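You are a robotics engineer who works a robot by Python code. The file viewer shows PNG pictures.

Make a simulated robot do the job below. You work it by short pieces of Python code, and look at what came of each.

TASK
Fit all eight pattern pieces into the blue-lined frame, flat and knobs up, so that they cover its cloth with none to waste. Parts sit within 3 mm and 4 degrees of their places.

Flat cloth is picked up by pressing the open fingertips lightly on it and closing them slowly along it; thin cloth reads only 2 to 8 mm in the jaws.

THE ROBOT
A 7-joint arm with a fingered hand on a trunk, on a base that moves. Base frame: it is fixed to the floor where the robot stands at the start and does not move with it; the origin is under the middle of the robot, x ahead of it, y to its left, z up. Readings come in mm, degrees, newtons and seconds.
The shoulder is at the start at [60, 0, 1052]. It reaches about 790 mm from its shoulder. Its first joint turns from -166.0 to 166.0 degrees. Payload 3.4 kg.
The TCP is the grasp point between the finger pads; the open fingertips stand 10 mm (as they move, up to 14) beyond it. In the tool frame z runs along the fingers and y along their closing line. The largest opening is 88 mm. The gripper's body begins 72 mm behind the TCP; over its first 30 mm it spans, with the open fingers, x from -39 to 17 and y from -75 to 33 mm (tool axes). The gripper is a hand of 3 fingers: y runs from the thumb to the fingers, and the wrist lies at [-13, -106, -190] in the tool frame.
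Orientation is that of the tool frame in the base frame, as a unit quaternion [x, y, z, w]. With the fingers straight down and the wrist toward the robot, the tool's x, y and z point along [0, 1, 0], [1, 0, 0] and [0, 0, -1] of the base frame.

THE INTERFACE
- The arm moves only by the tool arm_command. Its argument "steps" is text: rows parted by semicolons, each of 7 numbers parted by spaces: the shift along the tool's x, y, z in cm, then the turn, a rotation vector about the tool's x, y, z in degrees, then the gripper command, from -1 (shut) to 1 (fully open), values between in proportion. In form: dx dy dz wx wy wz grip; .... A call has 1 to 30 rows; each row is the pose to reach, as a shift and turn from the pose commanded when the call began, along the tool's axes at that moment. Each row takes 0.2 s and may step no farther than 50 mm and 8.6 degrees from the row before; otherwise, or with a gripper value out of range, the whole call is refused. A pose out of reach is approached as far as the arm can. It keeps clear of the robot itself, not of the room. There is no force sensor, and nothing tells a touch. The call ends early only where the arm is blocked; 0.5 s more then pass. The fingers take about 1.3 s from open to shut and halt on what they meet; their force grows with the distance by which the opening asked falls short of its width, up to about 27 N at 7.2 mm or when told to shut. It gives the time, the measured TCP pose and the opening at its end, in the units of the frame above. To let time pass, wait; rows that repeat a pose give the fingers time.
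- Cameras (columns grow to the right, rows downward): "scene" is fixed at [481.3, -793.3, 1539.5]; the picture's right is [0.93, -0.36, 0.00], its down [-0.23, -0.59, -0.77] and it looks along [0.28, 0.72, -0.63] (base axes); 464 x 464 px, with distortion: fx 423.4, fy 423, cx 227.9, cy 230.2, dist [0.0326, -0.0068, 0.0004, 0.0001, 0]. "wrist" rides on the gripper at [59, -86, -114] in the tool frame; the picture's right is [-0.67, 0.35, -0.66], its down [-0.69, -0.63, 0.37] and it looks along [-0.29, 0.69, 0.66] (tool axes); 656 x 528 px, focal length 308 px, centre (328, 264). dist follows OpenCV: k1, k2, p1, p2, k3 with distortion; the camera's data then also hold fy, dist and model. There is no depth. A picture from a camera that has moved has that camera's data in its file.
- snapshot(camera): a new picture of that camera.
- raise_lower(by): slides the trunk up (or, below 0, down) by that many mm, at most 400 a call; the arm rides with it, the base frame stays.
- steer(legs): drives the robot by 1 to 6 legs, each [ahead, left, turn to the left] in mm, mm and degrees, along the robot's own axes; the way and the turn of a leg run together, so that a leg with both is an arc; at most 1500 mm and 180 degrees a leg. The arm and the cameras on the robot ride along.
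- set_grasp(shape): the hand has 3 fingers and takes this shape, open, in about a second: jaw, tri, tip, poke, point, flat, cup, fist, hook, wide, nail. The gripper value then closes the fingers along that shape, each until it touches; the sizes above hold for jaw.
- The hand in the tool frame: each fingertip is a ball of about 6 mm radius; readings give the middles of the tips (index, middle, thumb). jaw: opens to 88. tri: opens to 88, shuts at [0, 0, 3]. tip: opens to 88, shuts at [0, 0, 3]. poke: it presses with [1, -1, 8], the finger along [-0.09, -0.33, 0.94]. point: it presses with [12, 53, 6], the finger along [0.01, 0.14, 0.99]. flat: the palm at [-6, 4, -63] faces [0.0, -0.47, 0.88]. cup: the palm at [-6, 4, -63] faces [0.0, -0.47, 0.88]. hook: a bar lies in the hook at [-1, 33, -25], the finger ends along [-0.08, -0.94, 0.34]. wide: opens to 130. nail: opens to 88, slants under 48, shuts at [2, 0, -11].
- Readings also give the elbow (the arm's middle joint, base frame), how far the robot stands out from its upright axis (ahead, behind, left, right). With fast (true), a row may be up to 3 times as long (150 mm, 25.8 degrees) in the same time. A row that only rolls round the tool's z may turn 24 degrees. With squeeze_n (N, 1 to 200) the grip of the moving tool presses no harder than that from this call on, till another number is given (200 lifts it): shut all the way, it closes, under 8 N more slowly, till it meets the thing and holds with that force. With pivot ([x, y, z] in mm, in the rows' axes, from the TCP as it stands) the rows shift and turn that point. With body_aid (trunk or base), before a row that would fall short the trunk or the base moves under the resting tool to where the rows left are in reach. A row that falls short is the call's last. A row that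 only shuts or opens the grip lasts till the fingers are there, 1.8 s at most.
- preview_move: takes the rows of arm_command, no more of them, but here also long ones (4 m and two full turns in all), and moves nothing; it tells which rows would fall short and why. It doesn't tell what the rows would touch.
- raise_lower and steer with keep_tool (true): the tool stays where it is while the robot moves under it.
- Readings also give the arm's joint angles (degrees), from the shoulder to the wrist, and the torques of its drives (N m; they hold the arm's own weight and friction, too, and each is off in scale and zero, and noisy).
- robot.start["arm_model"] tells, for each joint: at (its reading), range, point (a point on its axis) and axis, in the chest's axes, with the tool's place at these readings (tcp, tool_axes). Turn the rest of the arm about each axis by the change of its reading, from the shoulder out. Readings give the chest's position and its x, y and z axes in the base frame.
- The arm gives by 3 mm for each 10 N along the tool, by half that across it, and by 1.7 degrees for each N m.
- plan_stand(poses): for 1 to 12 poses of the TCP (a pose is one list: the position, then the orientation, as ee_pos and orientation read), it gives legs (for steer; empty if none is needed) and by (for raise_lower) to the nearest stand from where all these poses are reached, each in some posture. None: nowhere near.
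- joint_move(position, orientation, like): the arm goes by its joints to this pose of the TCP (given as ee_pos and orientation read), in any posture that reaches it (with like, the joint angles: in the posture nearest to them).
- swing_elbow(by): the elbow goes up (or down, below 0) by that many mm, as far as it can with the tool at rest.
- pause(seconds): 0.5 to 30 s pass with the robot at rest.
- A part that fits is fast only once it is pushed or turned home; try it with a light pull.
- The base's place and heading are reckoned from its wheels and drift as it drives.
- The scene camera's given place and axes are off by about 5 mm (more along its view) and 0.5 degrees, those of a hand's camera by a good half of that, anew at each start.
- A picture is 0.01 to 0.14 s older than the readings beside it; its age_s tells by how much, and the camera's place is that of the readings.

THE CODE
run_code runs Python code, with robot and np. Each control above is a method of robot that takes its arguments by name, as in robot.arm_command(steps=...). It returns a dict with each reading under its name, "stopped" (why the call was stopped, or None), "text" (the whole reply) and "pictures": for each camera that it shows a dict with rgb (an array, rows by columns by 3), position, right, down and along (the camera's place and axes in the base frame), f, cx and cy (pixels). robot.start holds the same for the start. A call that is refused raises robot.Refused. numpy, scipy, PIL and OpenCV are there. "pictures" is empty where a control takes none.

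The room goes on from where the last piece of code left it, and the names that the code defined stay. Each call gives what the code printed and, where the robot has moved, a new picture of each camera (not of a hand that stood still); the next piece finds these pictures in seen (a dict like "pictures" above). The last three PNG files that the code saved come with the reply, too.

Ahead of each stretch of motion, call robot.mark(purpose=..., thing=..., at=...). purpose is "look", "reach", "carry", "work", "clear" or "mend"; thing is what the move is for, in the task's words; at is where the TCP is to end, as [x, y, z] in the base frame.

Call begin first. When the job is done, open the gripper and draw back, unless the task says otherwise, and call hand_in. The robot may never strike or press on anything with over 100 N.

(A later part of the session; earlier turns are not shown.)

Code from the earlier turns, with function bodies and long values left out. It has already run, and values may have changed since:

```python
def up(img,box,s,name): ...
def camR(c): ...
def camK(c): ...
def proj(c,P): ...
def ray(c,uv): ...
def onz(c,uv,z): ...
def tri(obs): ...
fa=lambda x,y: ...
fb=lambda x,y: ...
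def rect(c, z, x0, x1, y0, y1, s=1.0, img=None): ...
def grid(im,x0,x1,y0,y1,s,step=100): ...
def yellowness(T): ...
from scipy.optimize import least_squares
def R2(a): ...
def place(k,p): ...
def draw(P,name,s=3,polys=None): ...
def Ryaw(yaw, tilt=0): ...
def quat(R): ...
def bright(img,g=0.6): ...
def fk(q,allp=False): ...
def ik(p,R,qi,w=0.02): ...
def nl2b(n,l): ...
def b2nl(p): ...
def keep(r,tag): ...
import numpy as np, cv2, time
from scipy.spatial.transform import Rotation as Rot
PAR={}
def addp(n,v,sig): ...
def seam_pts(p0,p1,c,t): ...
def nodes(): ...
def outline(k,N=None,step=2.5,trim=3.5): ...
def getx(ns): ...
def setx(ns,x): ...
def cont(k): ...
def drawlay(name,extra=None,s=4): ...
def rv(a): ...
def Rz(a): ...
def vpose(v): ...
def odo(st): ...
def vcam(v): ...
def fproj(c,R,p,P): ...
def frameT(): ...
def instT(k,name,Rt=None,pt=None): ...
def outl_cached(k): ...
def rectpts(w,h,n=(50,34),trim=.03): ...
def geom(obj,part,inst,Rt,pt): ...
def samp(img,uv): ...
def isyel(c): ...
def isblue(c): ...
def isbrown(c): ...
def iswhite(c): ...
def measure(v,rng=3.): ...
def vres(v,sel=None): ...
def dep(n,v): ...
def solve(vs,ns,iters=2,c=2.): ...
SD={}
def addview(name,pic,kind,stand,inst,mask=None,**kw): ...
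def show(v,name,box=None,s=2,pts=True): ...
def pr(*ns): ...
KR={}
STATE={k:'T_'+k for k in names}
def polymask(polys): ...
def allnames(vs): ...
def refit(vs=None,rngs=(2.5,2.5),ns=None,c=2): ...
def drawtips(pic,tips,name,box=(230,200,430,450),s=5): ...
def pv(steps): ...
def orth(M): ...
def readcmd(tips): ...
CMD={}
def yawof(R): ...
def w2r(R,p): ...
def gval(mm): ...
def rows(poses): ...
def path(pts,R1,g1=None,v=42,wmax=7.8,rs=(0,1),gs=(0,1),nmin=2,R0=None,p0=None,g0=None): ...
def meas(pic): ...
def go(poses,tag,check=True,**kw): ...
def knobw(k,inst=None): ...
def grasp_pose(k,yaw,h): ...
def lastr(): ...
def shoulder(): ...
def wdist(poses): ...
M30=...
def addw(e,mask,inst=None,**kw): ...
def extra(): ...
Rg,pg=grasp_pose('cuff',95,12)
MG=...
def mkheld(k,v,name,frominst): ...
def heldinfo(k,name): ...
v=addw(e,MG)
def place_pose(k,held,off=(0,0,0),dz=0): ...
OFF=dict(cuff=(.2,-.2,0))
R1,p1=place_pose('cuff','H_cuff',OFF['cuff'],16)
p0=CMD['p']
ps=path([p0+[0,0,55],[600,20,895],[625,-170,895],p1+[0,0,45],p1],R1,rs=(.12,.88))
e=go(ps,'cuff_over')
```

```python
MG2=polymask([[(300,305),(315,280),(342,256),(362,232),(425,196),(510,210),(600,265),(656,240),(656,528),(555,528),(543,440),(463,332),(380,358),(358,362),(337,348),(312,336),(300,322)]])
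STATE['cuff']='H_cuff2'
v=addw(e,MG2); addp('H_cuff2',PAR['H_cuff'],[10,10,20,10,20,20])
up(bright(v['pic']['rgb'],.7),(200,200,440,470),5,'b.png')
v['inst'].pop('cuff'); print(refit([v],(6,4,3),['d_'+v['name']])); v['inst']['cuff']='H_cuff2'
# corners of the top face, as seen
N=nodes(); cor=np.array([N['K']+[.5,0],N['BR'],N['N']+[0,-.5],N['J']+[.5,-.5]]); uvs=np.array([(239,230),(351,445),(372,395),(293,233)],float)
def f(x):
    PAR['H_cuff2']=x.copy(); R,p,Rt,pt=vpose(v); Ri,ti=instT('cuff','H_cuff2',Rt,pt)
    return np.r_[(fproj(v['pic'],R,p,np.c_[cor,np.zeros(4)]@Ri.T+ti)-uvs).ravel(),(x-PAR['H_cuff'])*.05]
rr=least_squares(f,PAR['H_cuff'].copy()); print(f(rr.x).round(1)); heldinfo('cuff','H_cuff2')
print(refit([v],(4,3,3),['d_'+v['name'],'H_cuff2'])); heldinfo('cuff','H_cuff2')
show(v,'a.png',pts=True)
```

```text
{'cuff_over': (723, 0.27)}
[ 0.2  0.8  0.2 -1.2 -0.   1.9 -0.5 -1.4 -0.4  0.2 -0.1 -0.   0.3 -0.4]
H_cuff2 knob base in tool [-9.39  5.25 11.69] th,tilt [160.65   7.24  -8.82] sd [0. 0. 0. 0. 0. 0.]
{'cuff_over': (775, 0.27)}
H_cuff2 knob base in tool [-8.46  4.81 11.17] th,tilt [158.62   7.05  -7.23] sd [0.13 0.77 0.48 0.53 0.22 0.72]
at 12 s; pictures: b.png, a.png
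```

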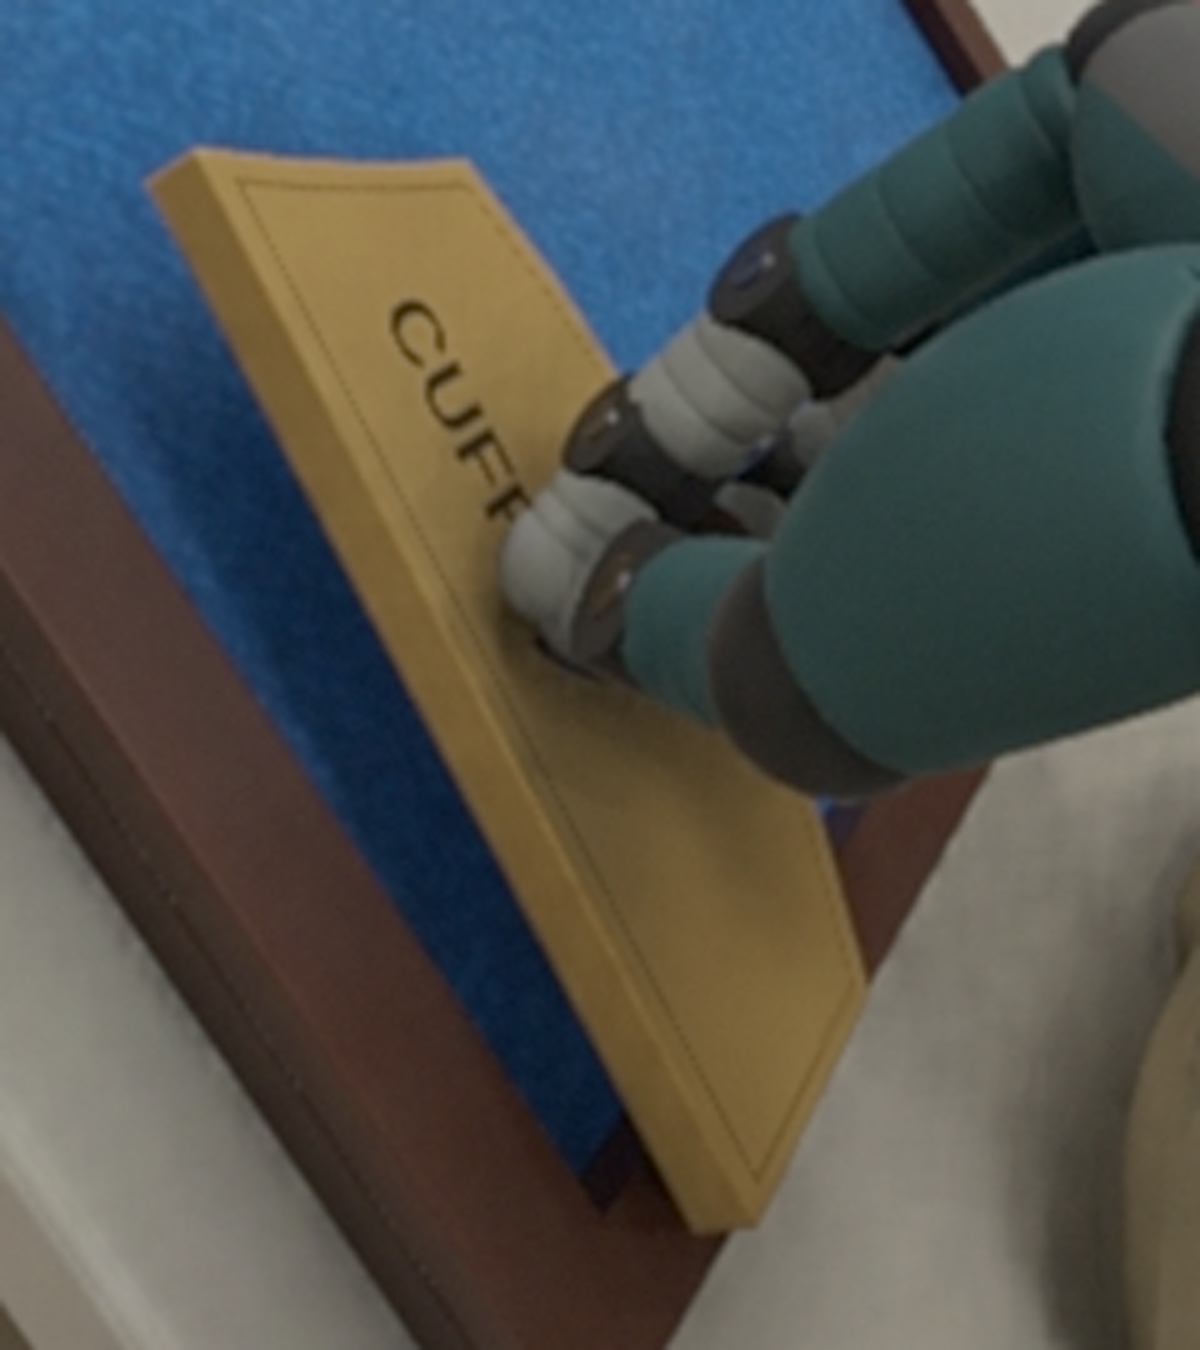

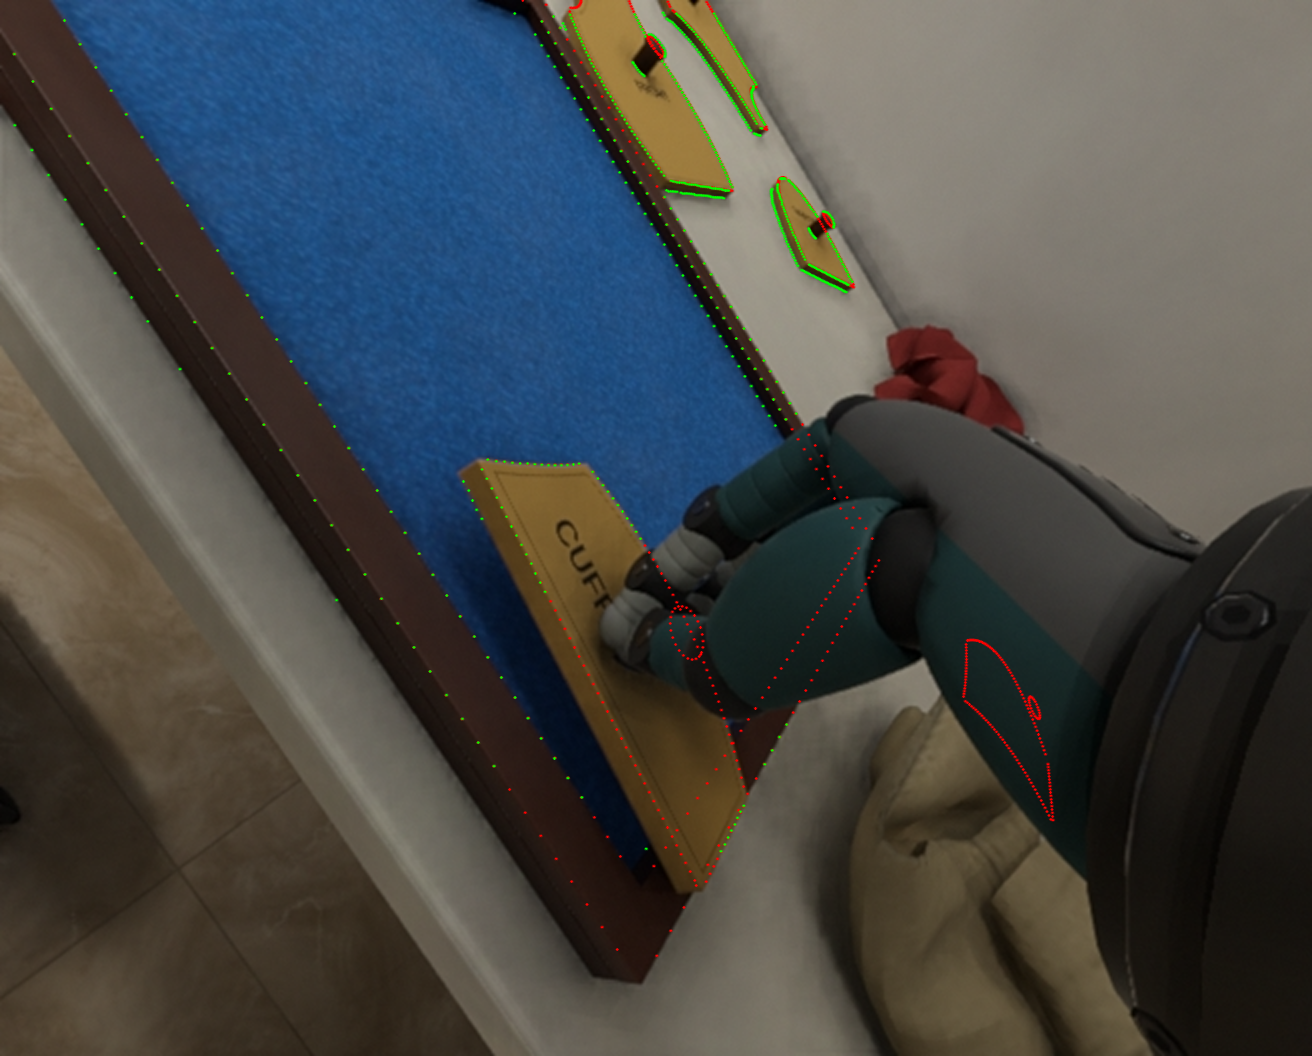

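```python
src=open('m2.py').read()
src=src.replace("elif part=='bot': sig=Bb","elif part=='bot':\n            wb=iswhite(prof[:,-3])|(inst[0]=='T'); sig=np.where(wb[:,None],Bb,Bb-Rr)")
src=src.replace("good&=(b>12)&(iswhite(co)|isblue(co))&(ci[:,0]>ci[:,2]*1.4); sg=np.full(len(idx),.6)","good&=(b>10)&(iswhite(co)|isblue(co)|(isbrown(co)&~wb))&(ci[:,0]>ci[:,2]*1.4)&(ci[:,1]>.6*ci[:,0]); sg=np.where(wb,.6,.35)")
src=src.replace("&(c[...,0]>85)","&(c[...,0]>60)").replace("good&=isyel(ci)&(b>14)","good&=isyel(ci)&(b>np.where(far,12,7))")
open('m2.py','w').write(src); exec(src)
v['inst']={'cuff':'H_cuff2','pocket':'T_pocket','back':'T_back'}
print(refit(rngs=(3,2.5,2.5))); heldinfo('cuff','H_cuff2')
pr('he','gap','WH','fWH','zt','th','zc','zr','d_cuff_over','frame')
def inframe(k,held,Rt,pt):
    """piece pose against its place: dx dy dth dz tiltx tilty, and lowest point above the cloth"""
    R,t=instT(k,held,Rt,pt); F,ft=frameT(); M=F.T@R; c=F.T@(R@np.r_[KR[k],0]+t-ft)-np.r_[KR[k],PAR['zc'][0]+PAR['th'][0]]
    w=Rot.from_matrix(M).as_rotvec(degrees=True); p=outl_cached(k)[0]; q=(np.c_[p,np.full(len(p),-PAR['th'][0])]@R.T+t-ft)@F
    return np.array([c[0],c[1],w[2],c[2],w[0],w[1]]).round(2),(q[:,2]-PAR['zc'][0]).min().round(1)
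print(inframe('cuff','H_cuff2',*vpose(v)[2:]))
show(v,'a.png',(150,180,450,500),4)
```

```text
{'S0': (1390, 0.18), 'W0': (1433, 0.23), 'W1': (1265, 0.24), 'cuff_hover': (486, 0.22), 'cuff_grip': (369, 0.25), 'cuff_over': (653, 0.25)}
H_cuff2 knob base in tool [-8.69  5.04 11.42] th,tilt [158.71   7.03  -7.39] sd [0.41 0.82 0.36 0.78 0.21 0.4 ]
he [ 0.31 -0.22 -0.27 -1.08  1.71 -1.48] +- [0.1  0.08 0.08 0.33 0.37 0.74]
gap [0.97] +- [0.18]
WH [320.07 219.59] +- [0.7 0.5]
fWH [321.56 221.13  14.44] +- [0.65 0.48 0.1 ]
zt [797.96] +- [0.96]
th [7.8] +- [0.13]
zc [809.75] +- [0.95]
zr [817.37] +- [0.91]
d_cuff_over [-0.01  0.02  0.02  0.37  0.08  0.26] +- [0.07 0.07 0.07 0.51 0.48 0.43]
frame [ 654.1  -155.95  -77.62] +- [1.09 0.96 0.15]
(array([ 7.49,  6.  , -3.25, 17.53, -7.48,  4.85]), np.float64(10.8))
at 12 s; pictures: a.png
```

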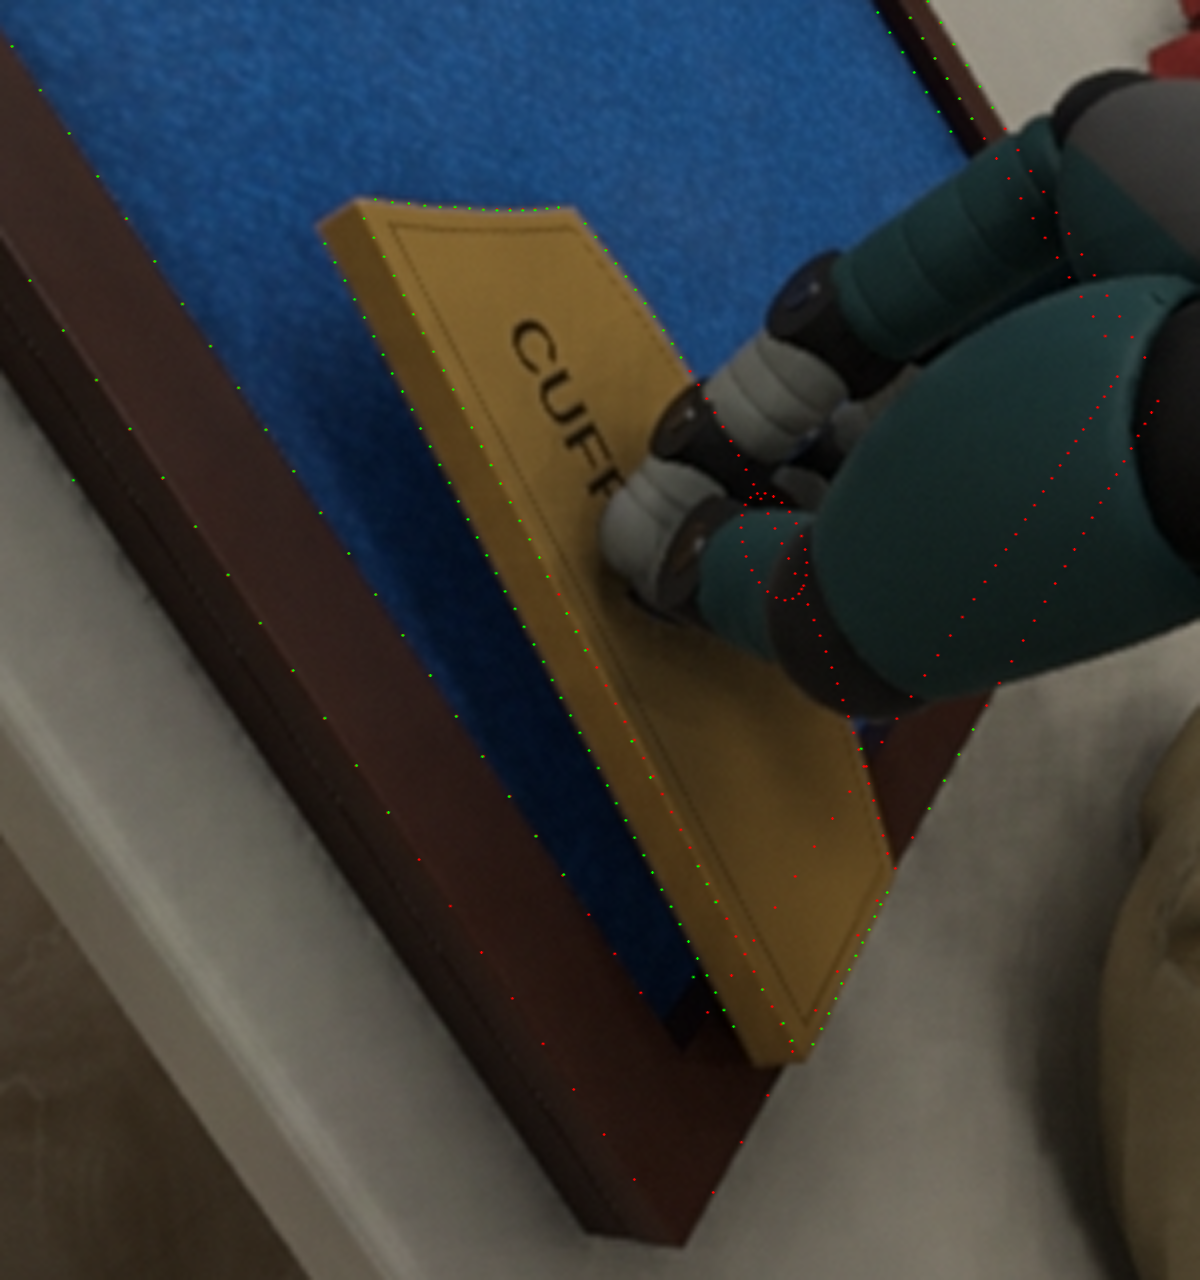

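```python
R1,p1=place_pose('cuff','H_cuff2',(-2.5,2.5,0),1.5); print(p1-CMD['p'],yawof(R1),R1[:,2])
ps=path([p1+[0,0,15],p1],R1,v=7,wmax=4,rs=(0,.55)); print(wdist(ps))
e=go(ps,'cuff_low')
def held_view(k,e,mask,name,prev,rngs=(6,4,3,2.5),drop=(),full=True,sig=(3,3,5,3,5,5)):
    STATE[k]=name; v=addw(e,mask,{a:b for a,b in STATE.items() if a not in drop}); addp(name,PAR[prev],sig)
    refit([v],rngs,['d_'+v['name'],name])
    if full: print(refit(rngs=(2.5,))[v['name']])
    heldinfo(k,name); print('in frame',inframe(k,name,*vpose(v)[2:]),'d',PAR['d_'+v['name']].round(2)); return v
v=held_view('cuff',e,MG2,'H_cuff3','H_cuff2',drop=('front',))
show(v,'a.png',(100,150,450,528),3)
```

```text
[ -6.36379646   7.30028616 -17.28516929] 34.04975716297001 [ 0.17282106 -0.03897286 -0.98418189]
[359. 352. 343. 338. 338. 338. 338.]
cuff_low 7 rows; stopped None ee [581.3, -269.7, 834.6] err [ 0.72 -1.08  6.07] [ 2.   -1.23  5.72] [-0.07 -0.17 -0.04] gap 2.1 [[3.9, -4.3, -0.9], [-11.2, 15.7, 5.6], [-3.9, -1.1, 0.0]] q [26.8, 39.7, -46.7, 121.9, 88.0, 70.6, -155.5] trunk [-525.0, 65.0] base [232.8, -58.6, 12.2]
(794, 0.28)
H_cuff3 knob base in tool [-7.75  5.07 11.13] th,tilt [170.8   15.53  -9.26] sd [0.37 0.72 0.34 0.75 0.2  0.29]
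in frame (array([-1.22,  4.13, 11.47,  6.9 , -8.52, -0.53]), np.float64(2.1)) d [-0.03 -0.05 -0.07 -0.51  0.35 -0.67]
at 14 s; pictures: scene, wrist, a.png
```

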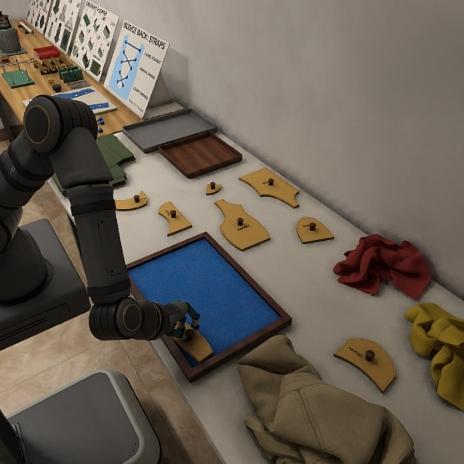

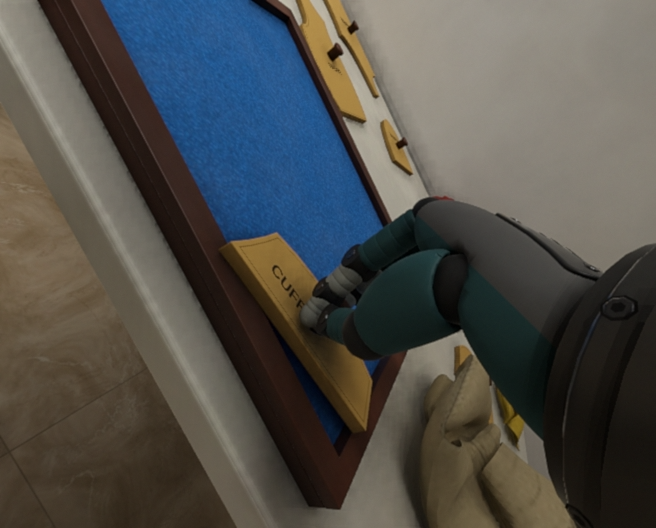

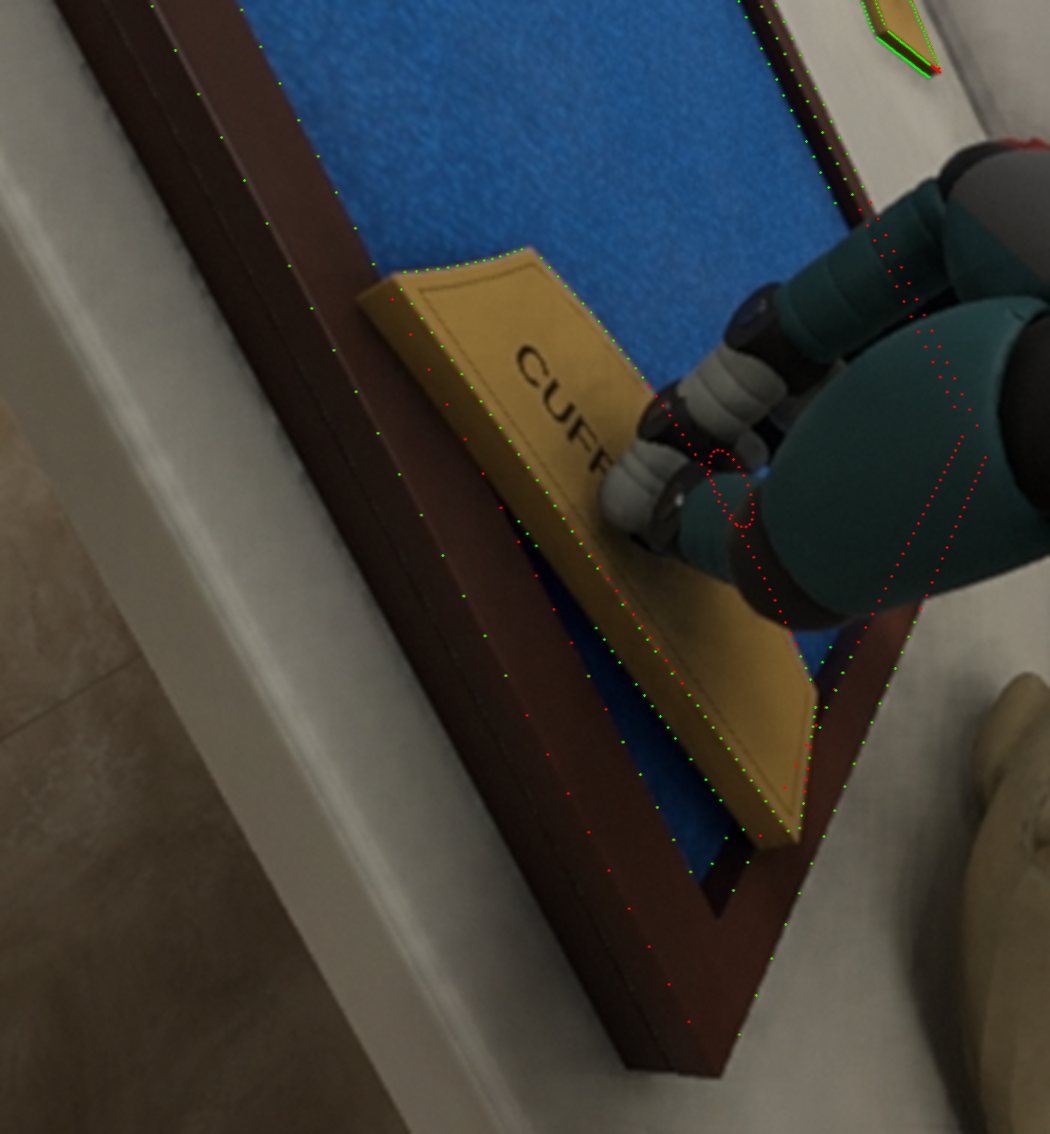

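```python
_,_,Rt,pt=vpose(v); Rm,pm=w2r(Rt,pt)
F,ft=frameT(); kb=pm+Rm@np.array([-7.75,5.07,11.1])
R1=Rz(-11)@CMD['R']; kb1=kb+F@np.array([-12,11,-1.0]); p1=kb1-R1@np.array([-7.75,5.07,11.1])
robot.mark(purpose='mend',thing='CUFF pattern piece',at=p1.round().tolist())
ps=path([CMD['p']+[0,0,13],p1+[0,0,7],p1],R1,v=9,wmax=4,rs=(.25,.85)); ps+=[(R1,p1,gval(32))]
print(len(ps))
e=go(ps,'cuff_rel')
```

```text
8
cuff_rel 8 rows; stopped None ee [591.6, -252.9, 833.4] err [0.38 0.66 0.78] [ 1.01 -1.46 -0.59] [-0.11 -0.09 -0.21] gap 31.0 [[5.3, 21.5, 3.3], [-9.2, 21.6, 4.6], [0.2, -21.8, 2.5]] q [21.7, 34.6, -46.1, 129.6, 97.2, 61.3, -152.7] trunk [-525.0, 65.0] base [232.7, -58.6, 12.2]
at 17 s; pictures: scene, wrist
```

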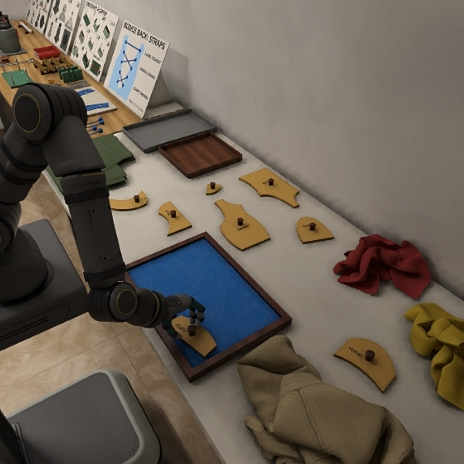

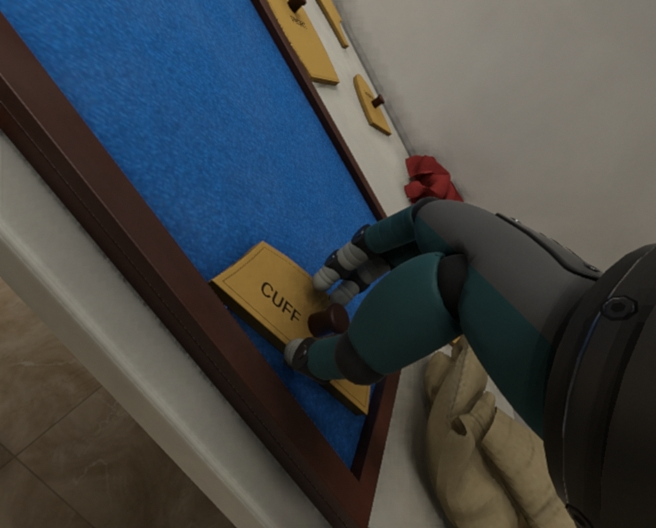

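```python
def cornerfit(k,v,name,cor,uvs,w=None):
    x0=PAR[name].copy(); w=np.array(w if w is not None else [.02]*6)
    def f(x):
        PAR[name]=x.copy(); R,p,Rt,pt=vpose(v); Ri,ti=instT(k,name,Rt,pt)
        return np.r_[(fproj(v['pic'],R,p,np.c_[cor,np.zeros(len(cor))]@Ri.T+ti)-uvs).ravel(),(x-x0)*w]
    rr=least_squares(f,x0); print(f(rr.x).round(1)[:2*len(cor)],PAR[name].round(2))
STATE['cuff']='P_cuff0'; addp('P_cuff0',[-12,11,15,0,0,0],[20,20,20,.5,.5,.5])
v=addw(e,M30,{a:b for a,b in STATE.items() if a not in('front','cuff')}); refit([v],(6,4,3),['d_'+v['name']]); v['inst']['cuff']='P_cuff0'
N=nodes(); cornerfit('cuff',v,'P_cuff0',np.array([N['K']+[.5,0],N['BR'],N['J']+[.5,-.5]]),np.array([(212,280),(368,413),(263,240)],float),[.02,.02,.02,1,1,1])
refit([v],(4,3,2.5),['d_'+v['name'],'P_cuff0']); print(refit(rngs=(2.5,)))
pr('P_cuff0','zc','zr','th','zt','he','WH','fWH','gap')
show(v,'a.png',(150,180,450,500),4)
```

```text
[ 0.2 -0.3 -0.2 -0.1 -0.4  0.6] [-10.1   18.02  15.19   0.64   0.45   0.14]
{'S0': (1389, 0.18), 'W0': (1434, 0.23), 'W1': (1269, 0.25), 'cuff_hover': (483, 0.22), 'cuff_grip': (370, 0.26), 'cuff_over': (655, 0.24), 'cuff_low': (795, 0.28), 'cuff_rel': (554, 0.22)}
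P_cuff0 [-10.5   17.34  14.49   0.28   0.39  -0.06] +- [0.37 0.35 0.22 0.33 0.3  0.23]
zc [810.59] +- [0.75]
zr [818.11] +- [0.73]
th [7.83] +- [0.1]
zt [798.73] +- [0.77]
he [ 0.3  -0.23 -0.26 -1.16  1.59 -2.15] +- [0.08 0.08 0.07 0.32 0.35 0.63]
WH [320.01 219.49] +- [0.59 0.43]
fWH [321.54 221.06  14.43] +- [0.52 0.39 0.06]
gap [1.05] +- [0.16]
at 17 s; pictures: a.png
```

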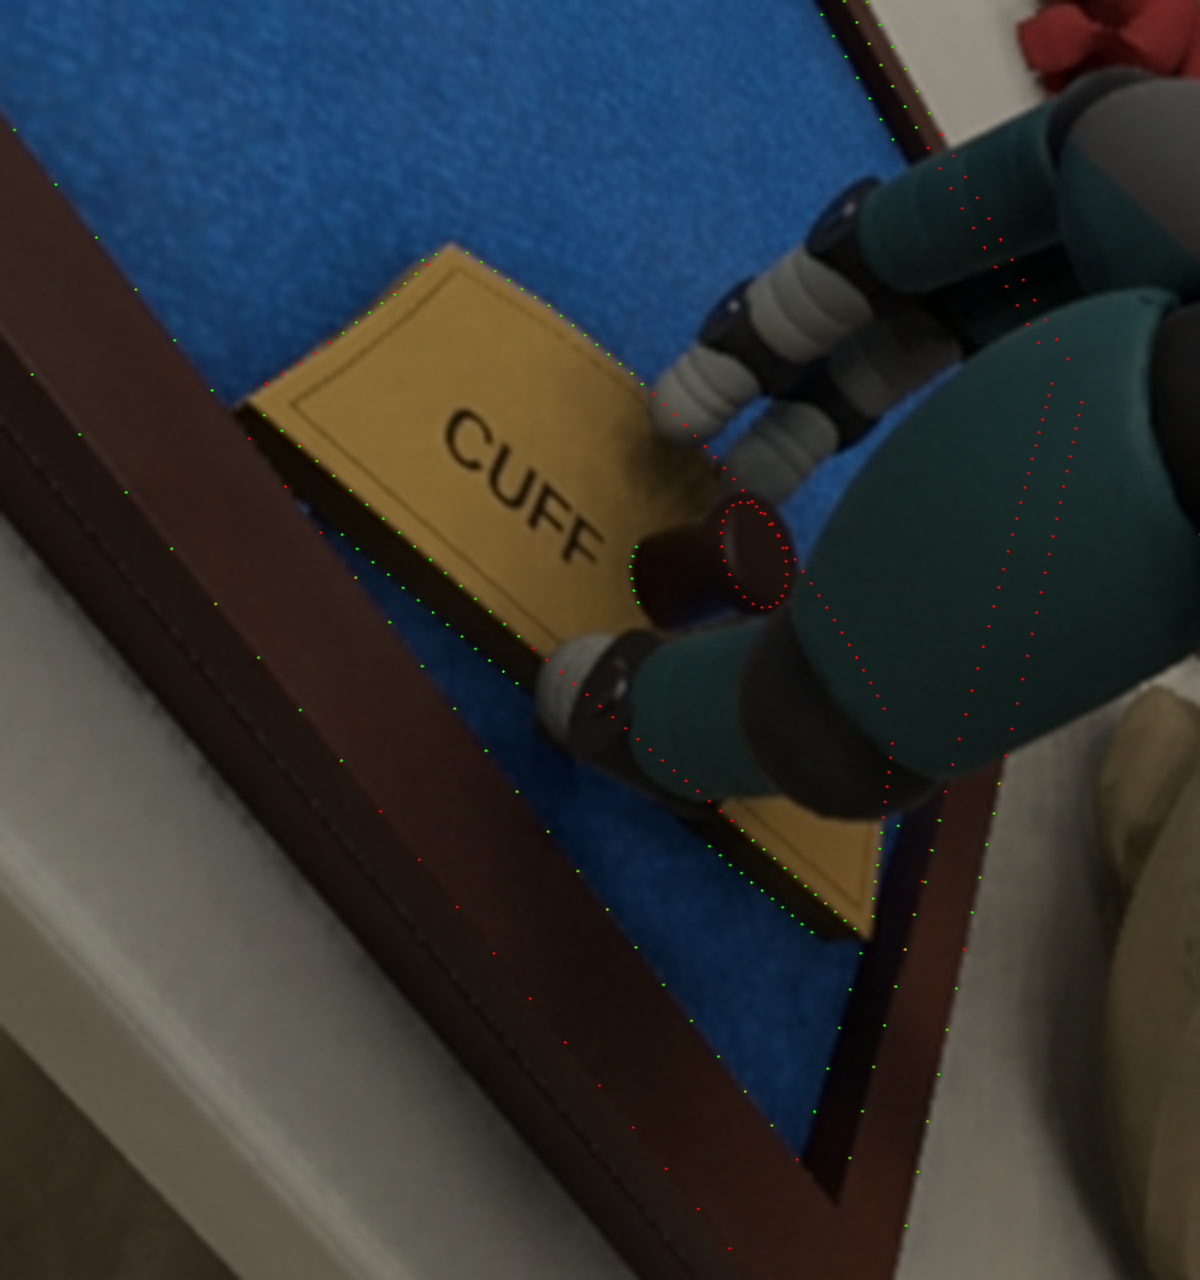

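```python
KOFF=np.array([-1.8,1.0,0.])
Rg,pg=grasp_pose('cuff',40,12); print(pg-CMD['p'])
robot.mark(purpose='mend',thing='CUFF pattern piece',at=pg.round().tolist())
ps=path([pg],Rg,v=10,wmax=7)+[(Rg,pg,gval(8.5))]
e=go(ps,'cuff_grip2',squeeze_n=9)
up(bright(e['pics']['wrist']['rgb'],.7),(200,200,440,470),5,'b.png')
```

```text
[ 9.80546406 -7.33336947 -1.85652708]
cuff_grip2 6 rows; stopped None ee [601.8, -260.9, 829.7] err [ 0.77 -0.01 -1.07] [ 1.46 -0.84 -0.09] [ 0.19 -0.02 -0.1 ] gap 8.8 [[4.6, 10.7, 3.0], [-10.1, 8.3, 3.3], [0.4, -10.6, 1.5]] q [22.4, 44.1, -47.0, 111.6, 77.8, 71.1, -141.4] trunk [-525.0, 65.0] base [232.7, -58.6, 12.2]
at 21 s; pictures: scene, wrist, b.png
```

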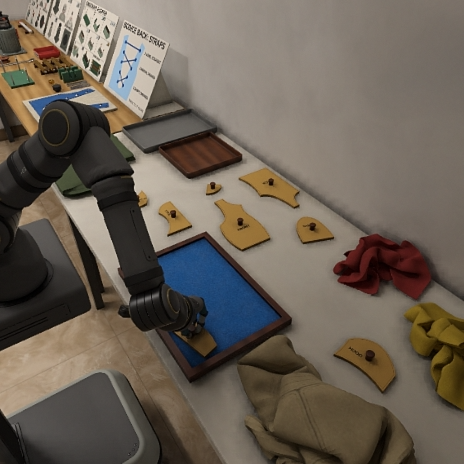

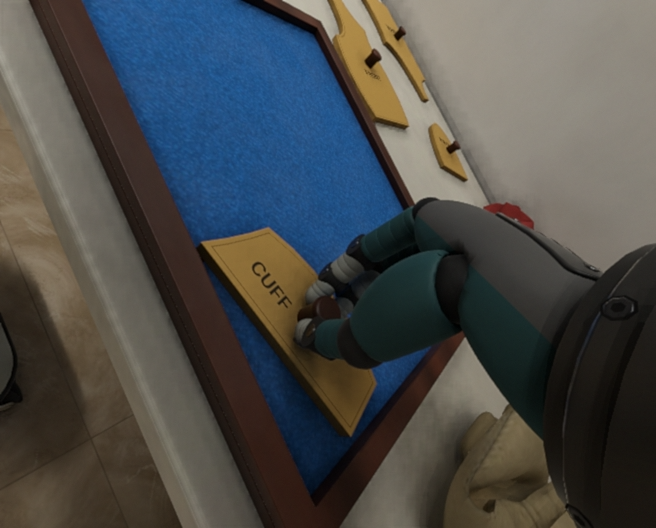

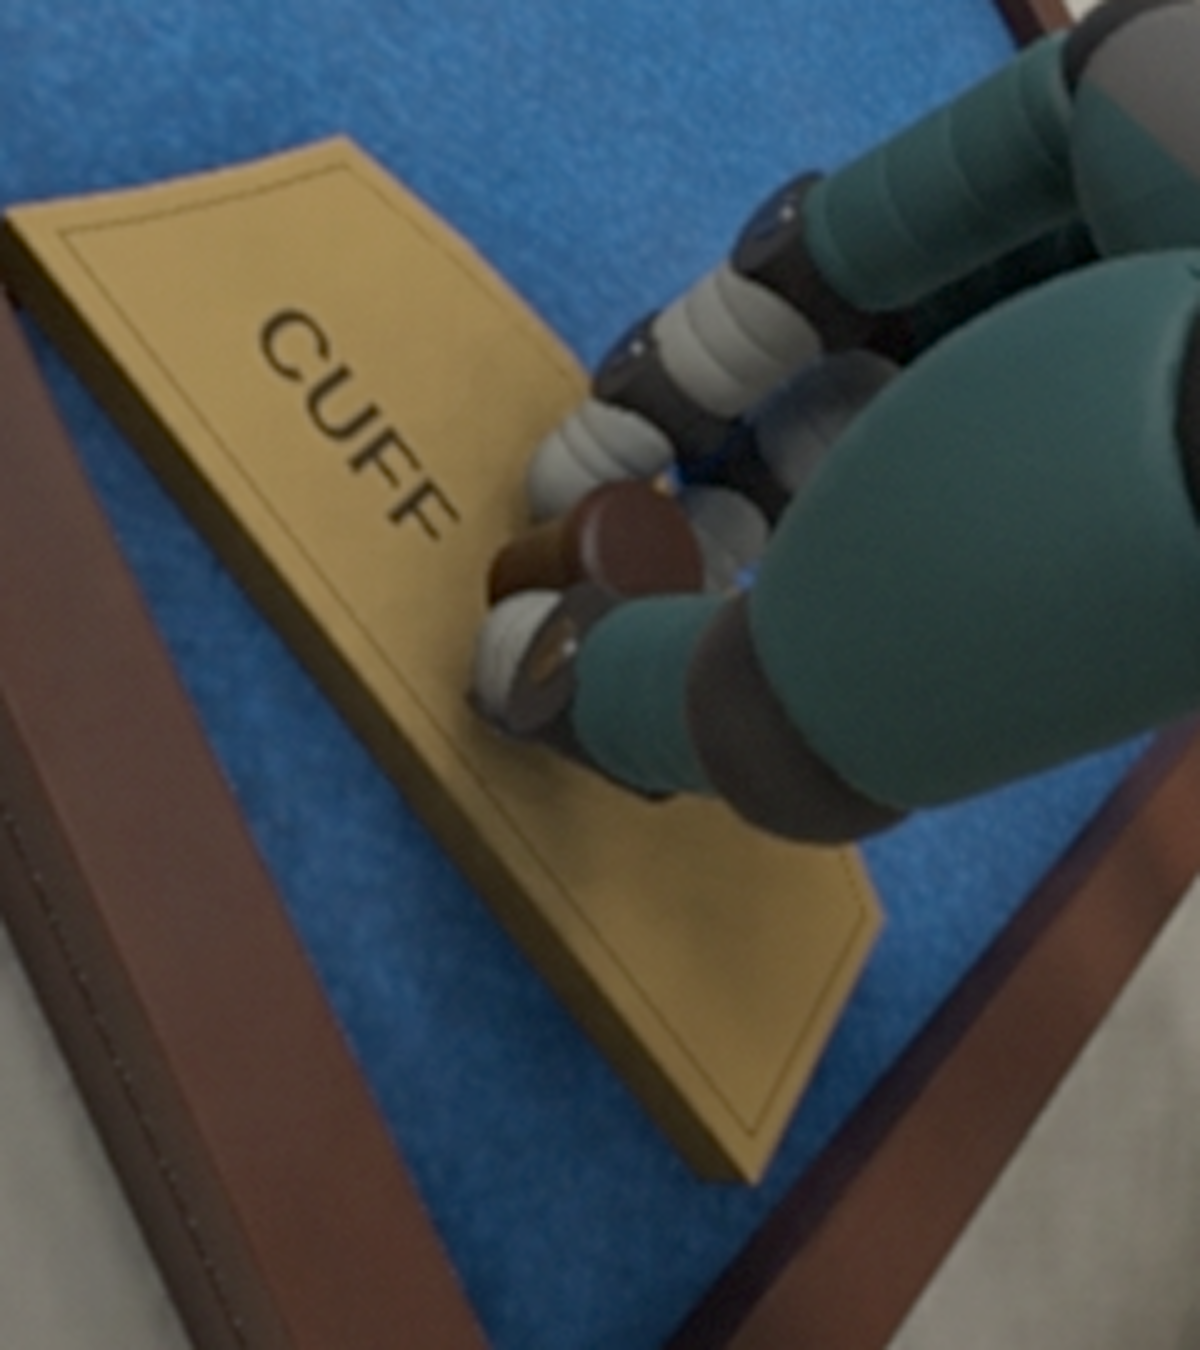

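```python
def grip_view(k,e,mask,name,drop=()):
    prev=STATE[k]; v=addw(e,mask,{a:b for a,b in STATE.items() if a not in drop and a!=k})
    refit([v],(5,3),['d_'+v['name']]); mkheld(k,v,name,prev); STATE[k]=name; v['inst'][k]=name
    refit([v],(7,5,4,3),['d_'+v['name'],name]); print(refit(rngs=(2.5,))[v['name']]); heldinfo(k,name); return v
v=grip_view('cuff',e,MG,'H_cuff4',drop=('front',)); print(inframe('cuff','H_cuff4',*vpose(v)[2:]))
R1,p1=place_pose('cuff','H_cuff4',(-1.5,1.5,0),3); print(p1-CMD['p'],yawof(R1),R1[:,2])
robot.mark(purpose='carry',thing='CUFF pattern piece',at=p1.round().tolist())
ps=path([CMD['p']+[2,1,4],p1],R1,v=8,wmax=5,rs=(.05,.75))
e=go(ps,'cuff_low2')
v=held_view('cuff',e,MG,'H_cuff5','H_cuff4',drop=('front',))
show(v,'a.png',(100,150,450,528),3)
```

```text
(847, 0.23)
H_cuff4 knob base in tool [-0.77  1.07 10.75] th,tilt [166.96  -0.08  -0.02] sd [0.36 0.63 0.26 0.64 0.23 0.41]
(array([-10.04,  17.48,  14.42,   0.92,   0.09,   0.15]), np.float64(0.8))
[-11.58644771 -13.83244189   1.50115035] 25.386721832056914 [-0.00096186 -0.00087516 -0.99999915]
cuff_low2 6 rows; stopped None ee [590.7, -274.6, 833.7] err [1.26 0.12 1.43] [ 1.03 -1.34 -0.38] [-0.14  0.15 -0.03] gap 9.7 [[4.6, 10.7, 3.0], [-10.8, 8.6, 3.1], [0.4, -10.6, 1.5]] q [22.1, 40.7, -48.6, 117.7, 83.6, 64.7, -136.7] trunk [-525.0, 65.0] base [232.7, -58.6, 12.2]
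(496, 0.22)
H_cuff5 knob base in tool [-0.48  1.07 10.83] th,tilt [166.98   0.19  -0.15] sd [0.36 0.67 0.38 0.71 0.32 0.63]
in frame (array([-0.27,  2.92, -0.01,  2.34, -0.42, -0.07]), np.float64(2.1)) d [-0.02 -0.06 -0.02  0.61  0.2  -0.17]
at 22 s; pictures: scene, wrist, a.png
```

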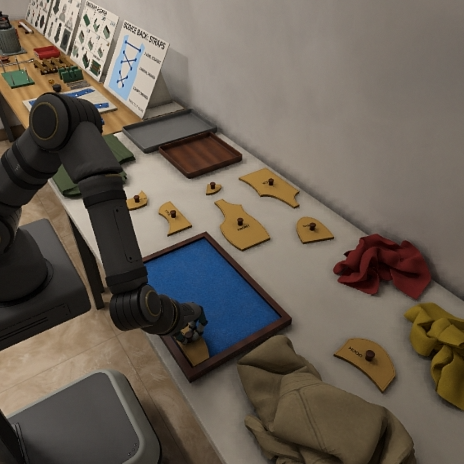

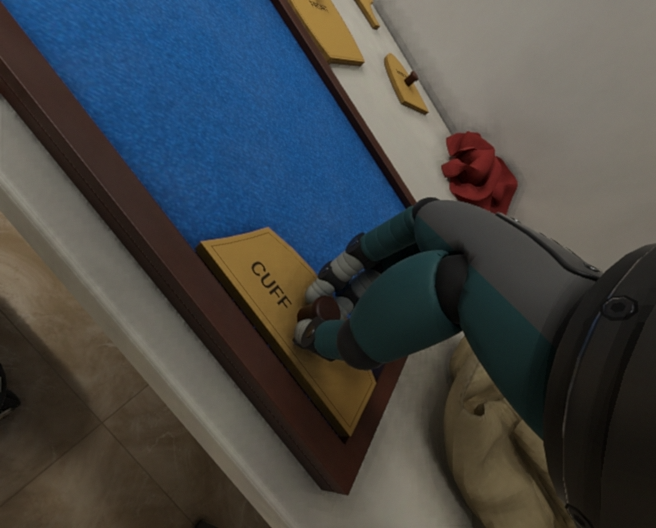

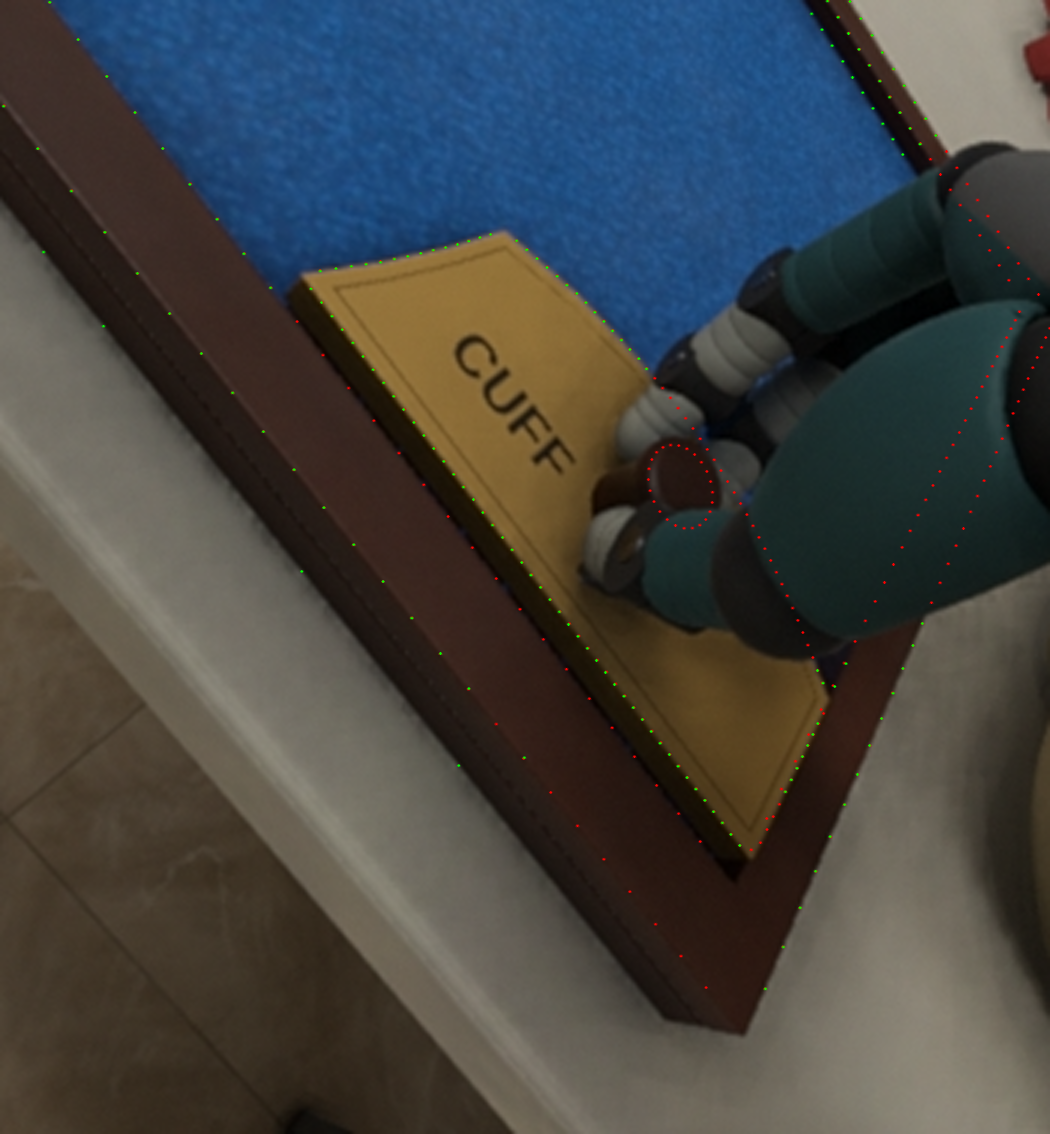

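```python
def corrected(k,v,off,dz,level=True):
    """commanded pose that brings the held piece, as seen in view v, to its place"""
    Rd_,pd=place_pose(k,STATE[k],off,dz); Rm,pm=w2r(*vpose(v)[2:]); c=v['e']['cmd']
    D=Rd_@Rm.T
    if not level:
        D=Rz(Rot.from_matrix(D).as_rotvec(degrees=True)[2]); Rh,th_=instT(k,STATE[k],np.eye(3),np.zeros(3)); kb=Rh@np.r_[KR[k],-4]+th_
        pd=pd+Rd_@kb-D@Rm@kb
    return D@c['R'],c['p']+pd-pm
R1,p1=corrected('cuff',v,(.4,-.5,0),0,level=False); print(p1-CMD['p'])
e=go(path([p1+[0,0,1.5],p1],R1,v=3),'cuff_set')
v=held_view('cuff',e,MG,'H_cuff6','H_cuff5',drop=('front',))
show(v,'a.png',(100,150,450,528),3)
```

```text
[-3.16873782 -1.37036045 -2.33996351]
cuff_set 2 rows; stopped None ee [585.4, -276.7, 829.9] err [-0.87 -0.61 -0.03] [ 1.61 -0.89 -0.05] [-0.21  0.05  0.03] gap 9.6 [[4.6, 10.7, 3.0], [-10.8, 8.6, 3.1], [0.4, -10.6, 1.5]] q [22.7, 41.0, -48.6, 117.9, 83.7, 65.0, -137.6] trunk [-525.0, 65.0] base [232.7, -58.6, 12.2]
(487, 0.2)
H_cuff6 knob base in tool [-0.53  1.7  10.59] th,tilt [166.72  -0.49   0.17] sd [0.36 0.7  0.42 0.74 0.36 0.72]
in frame (array([ 0.38, -0.78, -0.18,  0.35,  0.35, -0.27]), np.float64(-0.0)) d [ 0.02 -0.01  0.02 -0.72 -0.49 -0.27]
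at 23 s; pictures: scene, wrist, a.png
```

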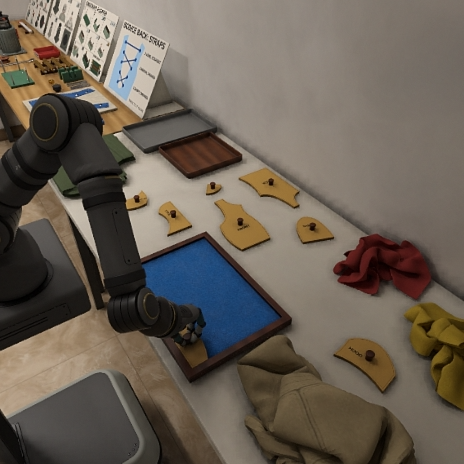

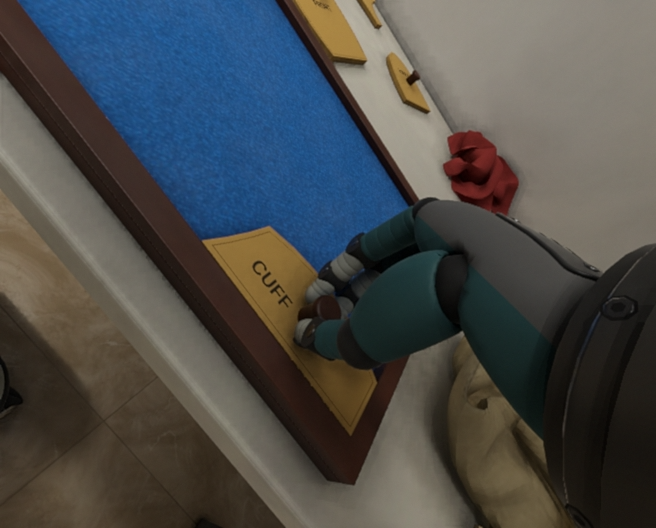

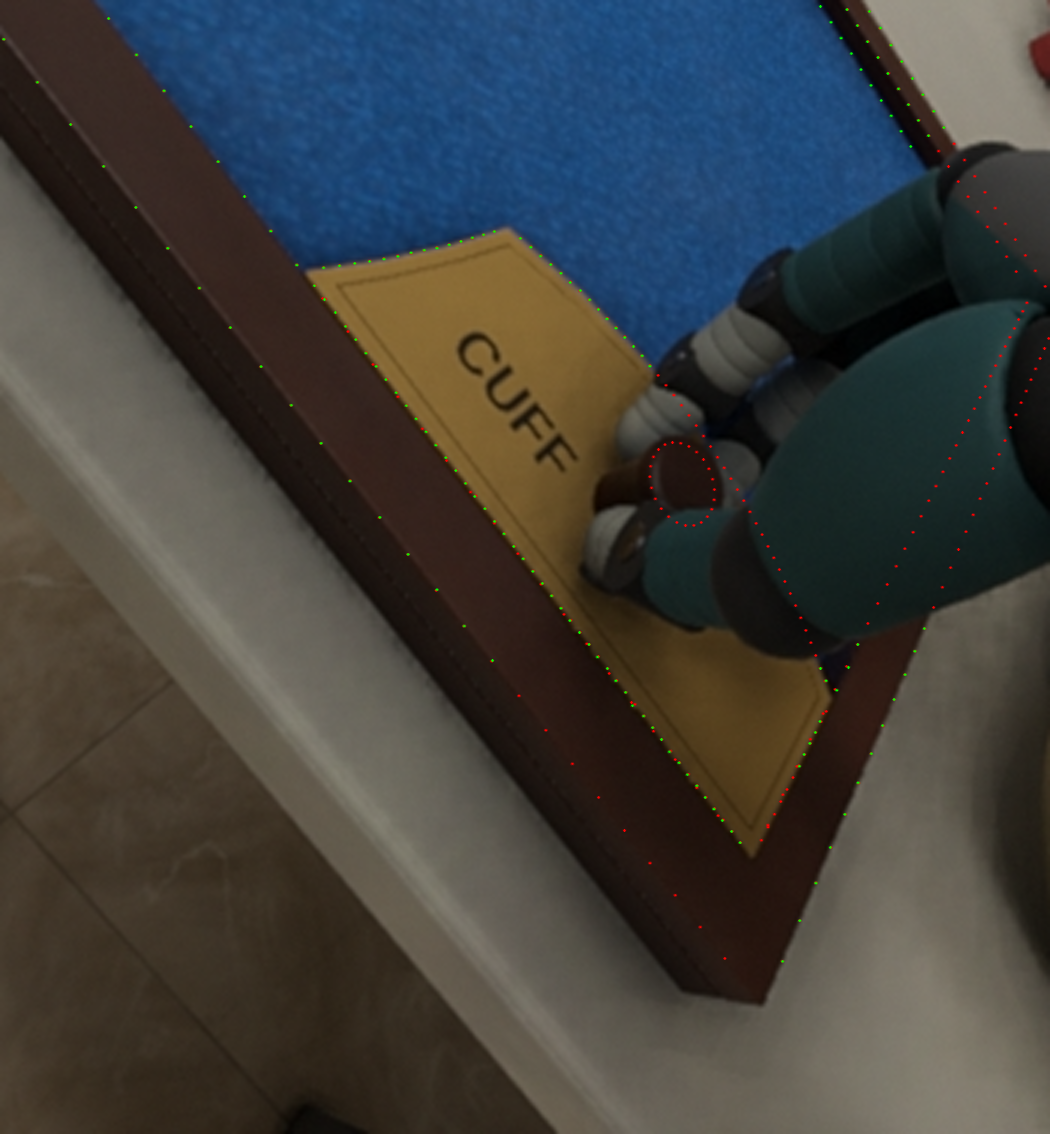

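```python
def release(k,tag,h=40,gap=30,side=(0,0)):
    R0,p0=CMD['R'],CMD['p']; p1=p0+[side[0],side[1],h]
    robot.mark(purpose='clear',thing=LABEL[k],at=p1.round().tolist())
    ps=[(R0,p0,gval(gap))]+path([p0+[0,0,h*.6],p1],R0,gval(32),g0=gval(gap),v=25,gs=(.5,1))
    return go(ps,tag)
LABEL=dict(cuff='CUFF pattern piece',yoke='YOKE pattern piece',collar='COLLAR pattern piece',hood='HOOD pattern piece',front='FRONT pattern piece',back='BACK pattern piece',pocket='SLEEVE pattern piece',small='small corner pattern piece')
def placed_view(k,e,name,init,drop=(),flat=True):
    addp(name,[init[0],init[1],init[2],0,0,0],[3,3,3,.05,.05,.05] if flat else [3,3,3,3,3,3]); STATE[k]=name
    v=addw(e,M30,{a:b for a,b in STATE.items() if a not in drop}); refit([v],(5,4,3),['d_'+v['name'],name]); print(refit(rngs=(2.5,))[v['name']]); pr(name); return v
e1=release('cuff','cuff_up',side=(8,12))
R1,p1=grasp_pose('yoke',15,52)
robot.mark(purpose='reach',thing=LABEL['yoke'],at=grasp_pose('yoke',15,12)[1].round().tolist())
ps=path([CMD['p']+[50,90,25],p1+[0,-40,35],p1],R1); print(wdist(ps))
e=go(ps,'yoke_hover')
v1=placed_view('cuff',e1,'P_cuff',(.4,-.5,0),drop=('front',))
def hover_view(e,drop=()):
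    v=addw(e,M30,{a:b for a,b in STATE.items() if a not in drop}); refit([v],(6,4,3),['d_'+v['name']]); print(refit(rngs=(2.5,))[v['name']],'d',PAR['d_'+v['name']].round(2)); return v
v=hover_view(e)
show(v1,'a.png',(100,150,450,528),3); show(v,'b.png')
pr('he','WH','fWH','gap','th','zc','zr','zt')
```

```text
cuff_up 3 rows; stopped None ee [594.7, -266.3, 870.6] err [ 0.43 -2.21  0.67] [ 1.96 -2.35  0.15] [-0.01  0.02 -0.06] gap 31.6 [[5.6, 21.4, 3.2], [-10.1, 20.9, 3.5], [0.0, -22.1, 2.1]] q [16.5, 34.4, -53.6, 118.9, 78.4, 64.8, -130.6] trunk [-525.0, 65.0] base [232.7, -58.6, 12.2]
[346. 335. 319. 305. 292. 284. 279. 280. 287. 299. 314. 324. 327.]
yoke_hover 13 rows; stopped None ee [677.1, 150.1, 859.7] err [ 0.46 -0.29  0.86] [ 1.23 -0.31  0.03] [ 0.06  0.   -0.06] gap 31.6 [[5.6, 21.4, 3.2], [-10.1, 20.9, 3.5], [0.0, -22.1, 2.1]] q [-28.6, 20.8, -13.2, 124.7, 77.8, -4.4, -64.2] trunk [-525.0, 65.0] base [232.7, -58.6, 12.2]
(588, 0.23)
P_cuff [ 0.58 -0.56 -0.03  0.02  0.02 -0.01] +- [0.26 0.17 0.07 0.05 0.05 0.05]
(764, 0.27) d [-0.05  0.   -0.08 -0.42  0.03  0.34]
he [ 0.37 -0.25 -0.25 -1.21  1.4  -2.19] +- [0.06 0.06 0.05 0.3  0.31 0.53]
WH [319.89 219.26] +- [0.41 0.29]
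fWH [321.29 220.74  14.4 ] +- [0.35 0.27 0.04]
gap [0.87] +- [0.14]
th [7.83] +- [0.1]
zc [810.73] +- [0.6]
zr [818.25] +- [0.59]
zt [798.74] +- [0.61]
at 29 s; pictures: scene, wrist, a.png, b.png
```

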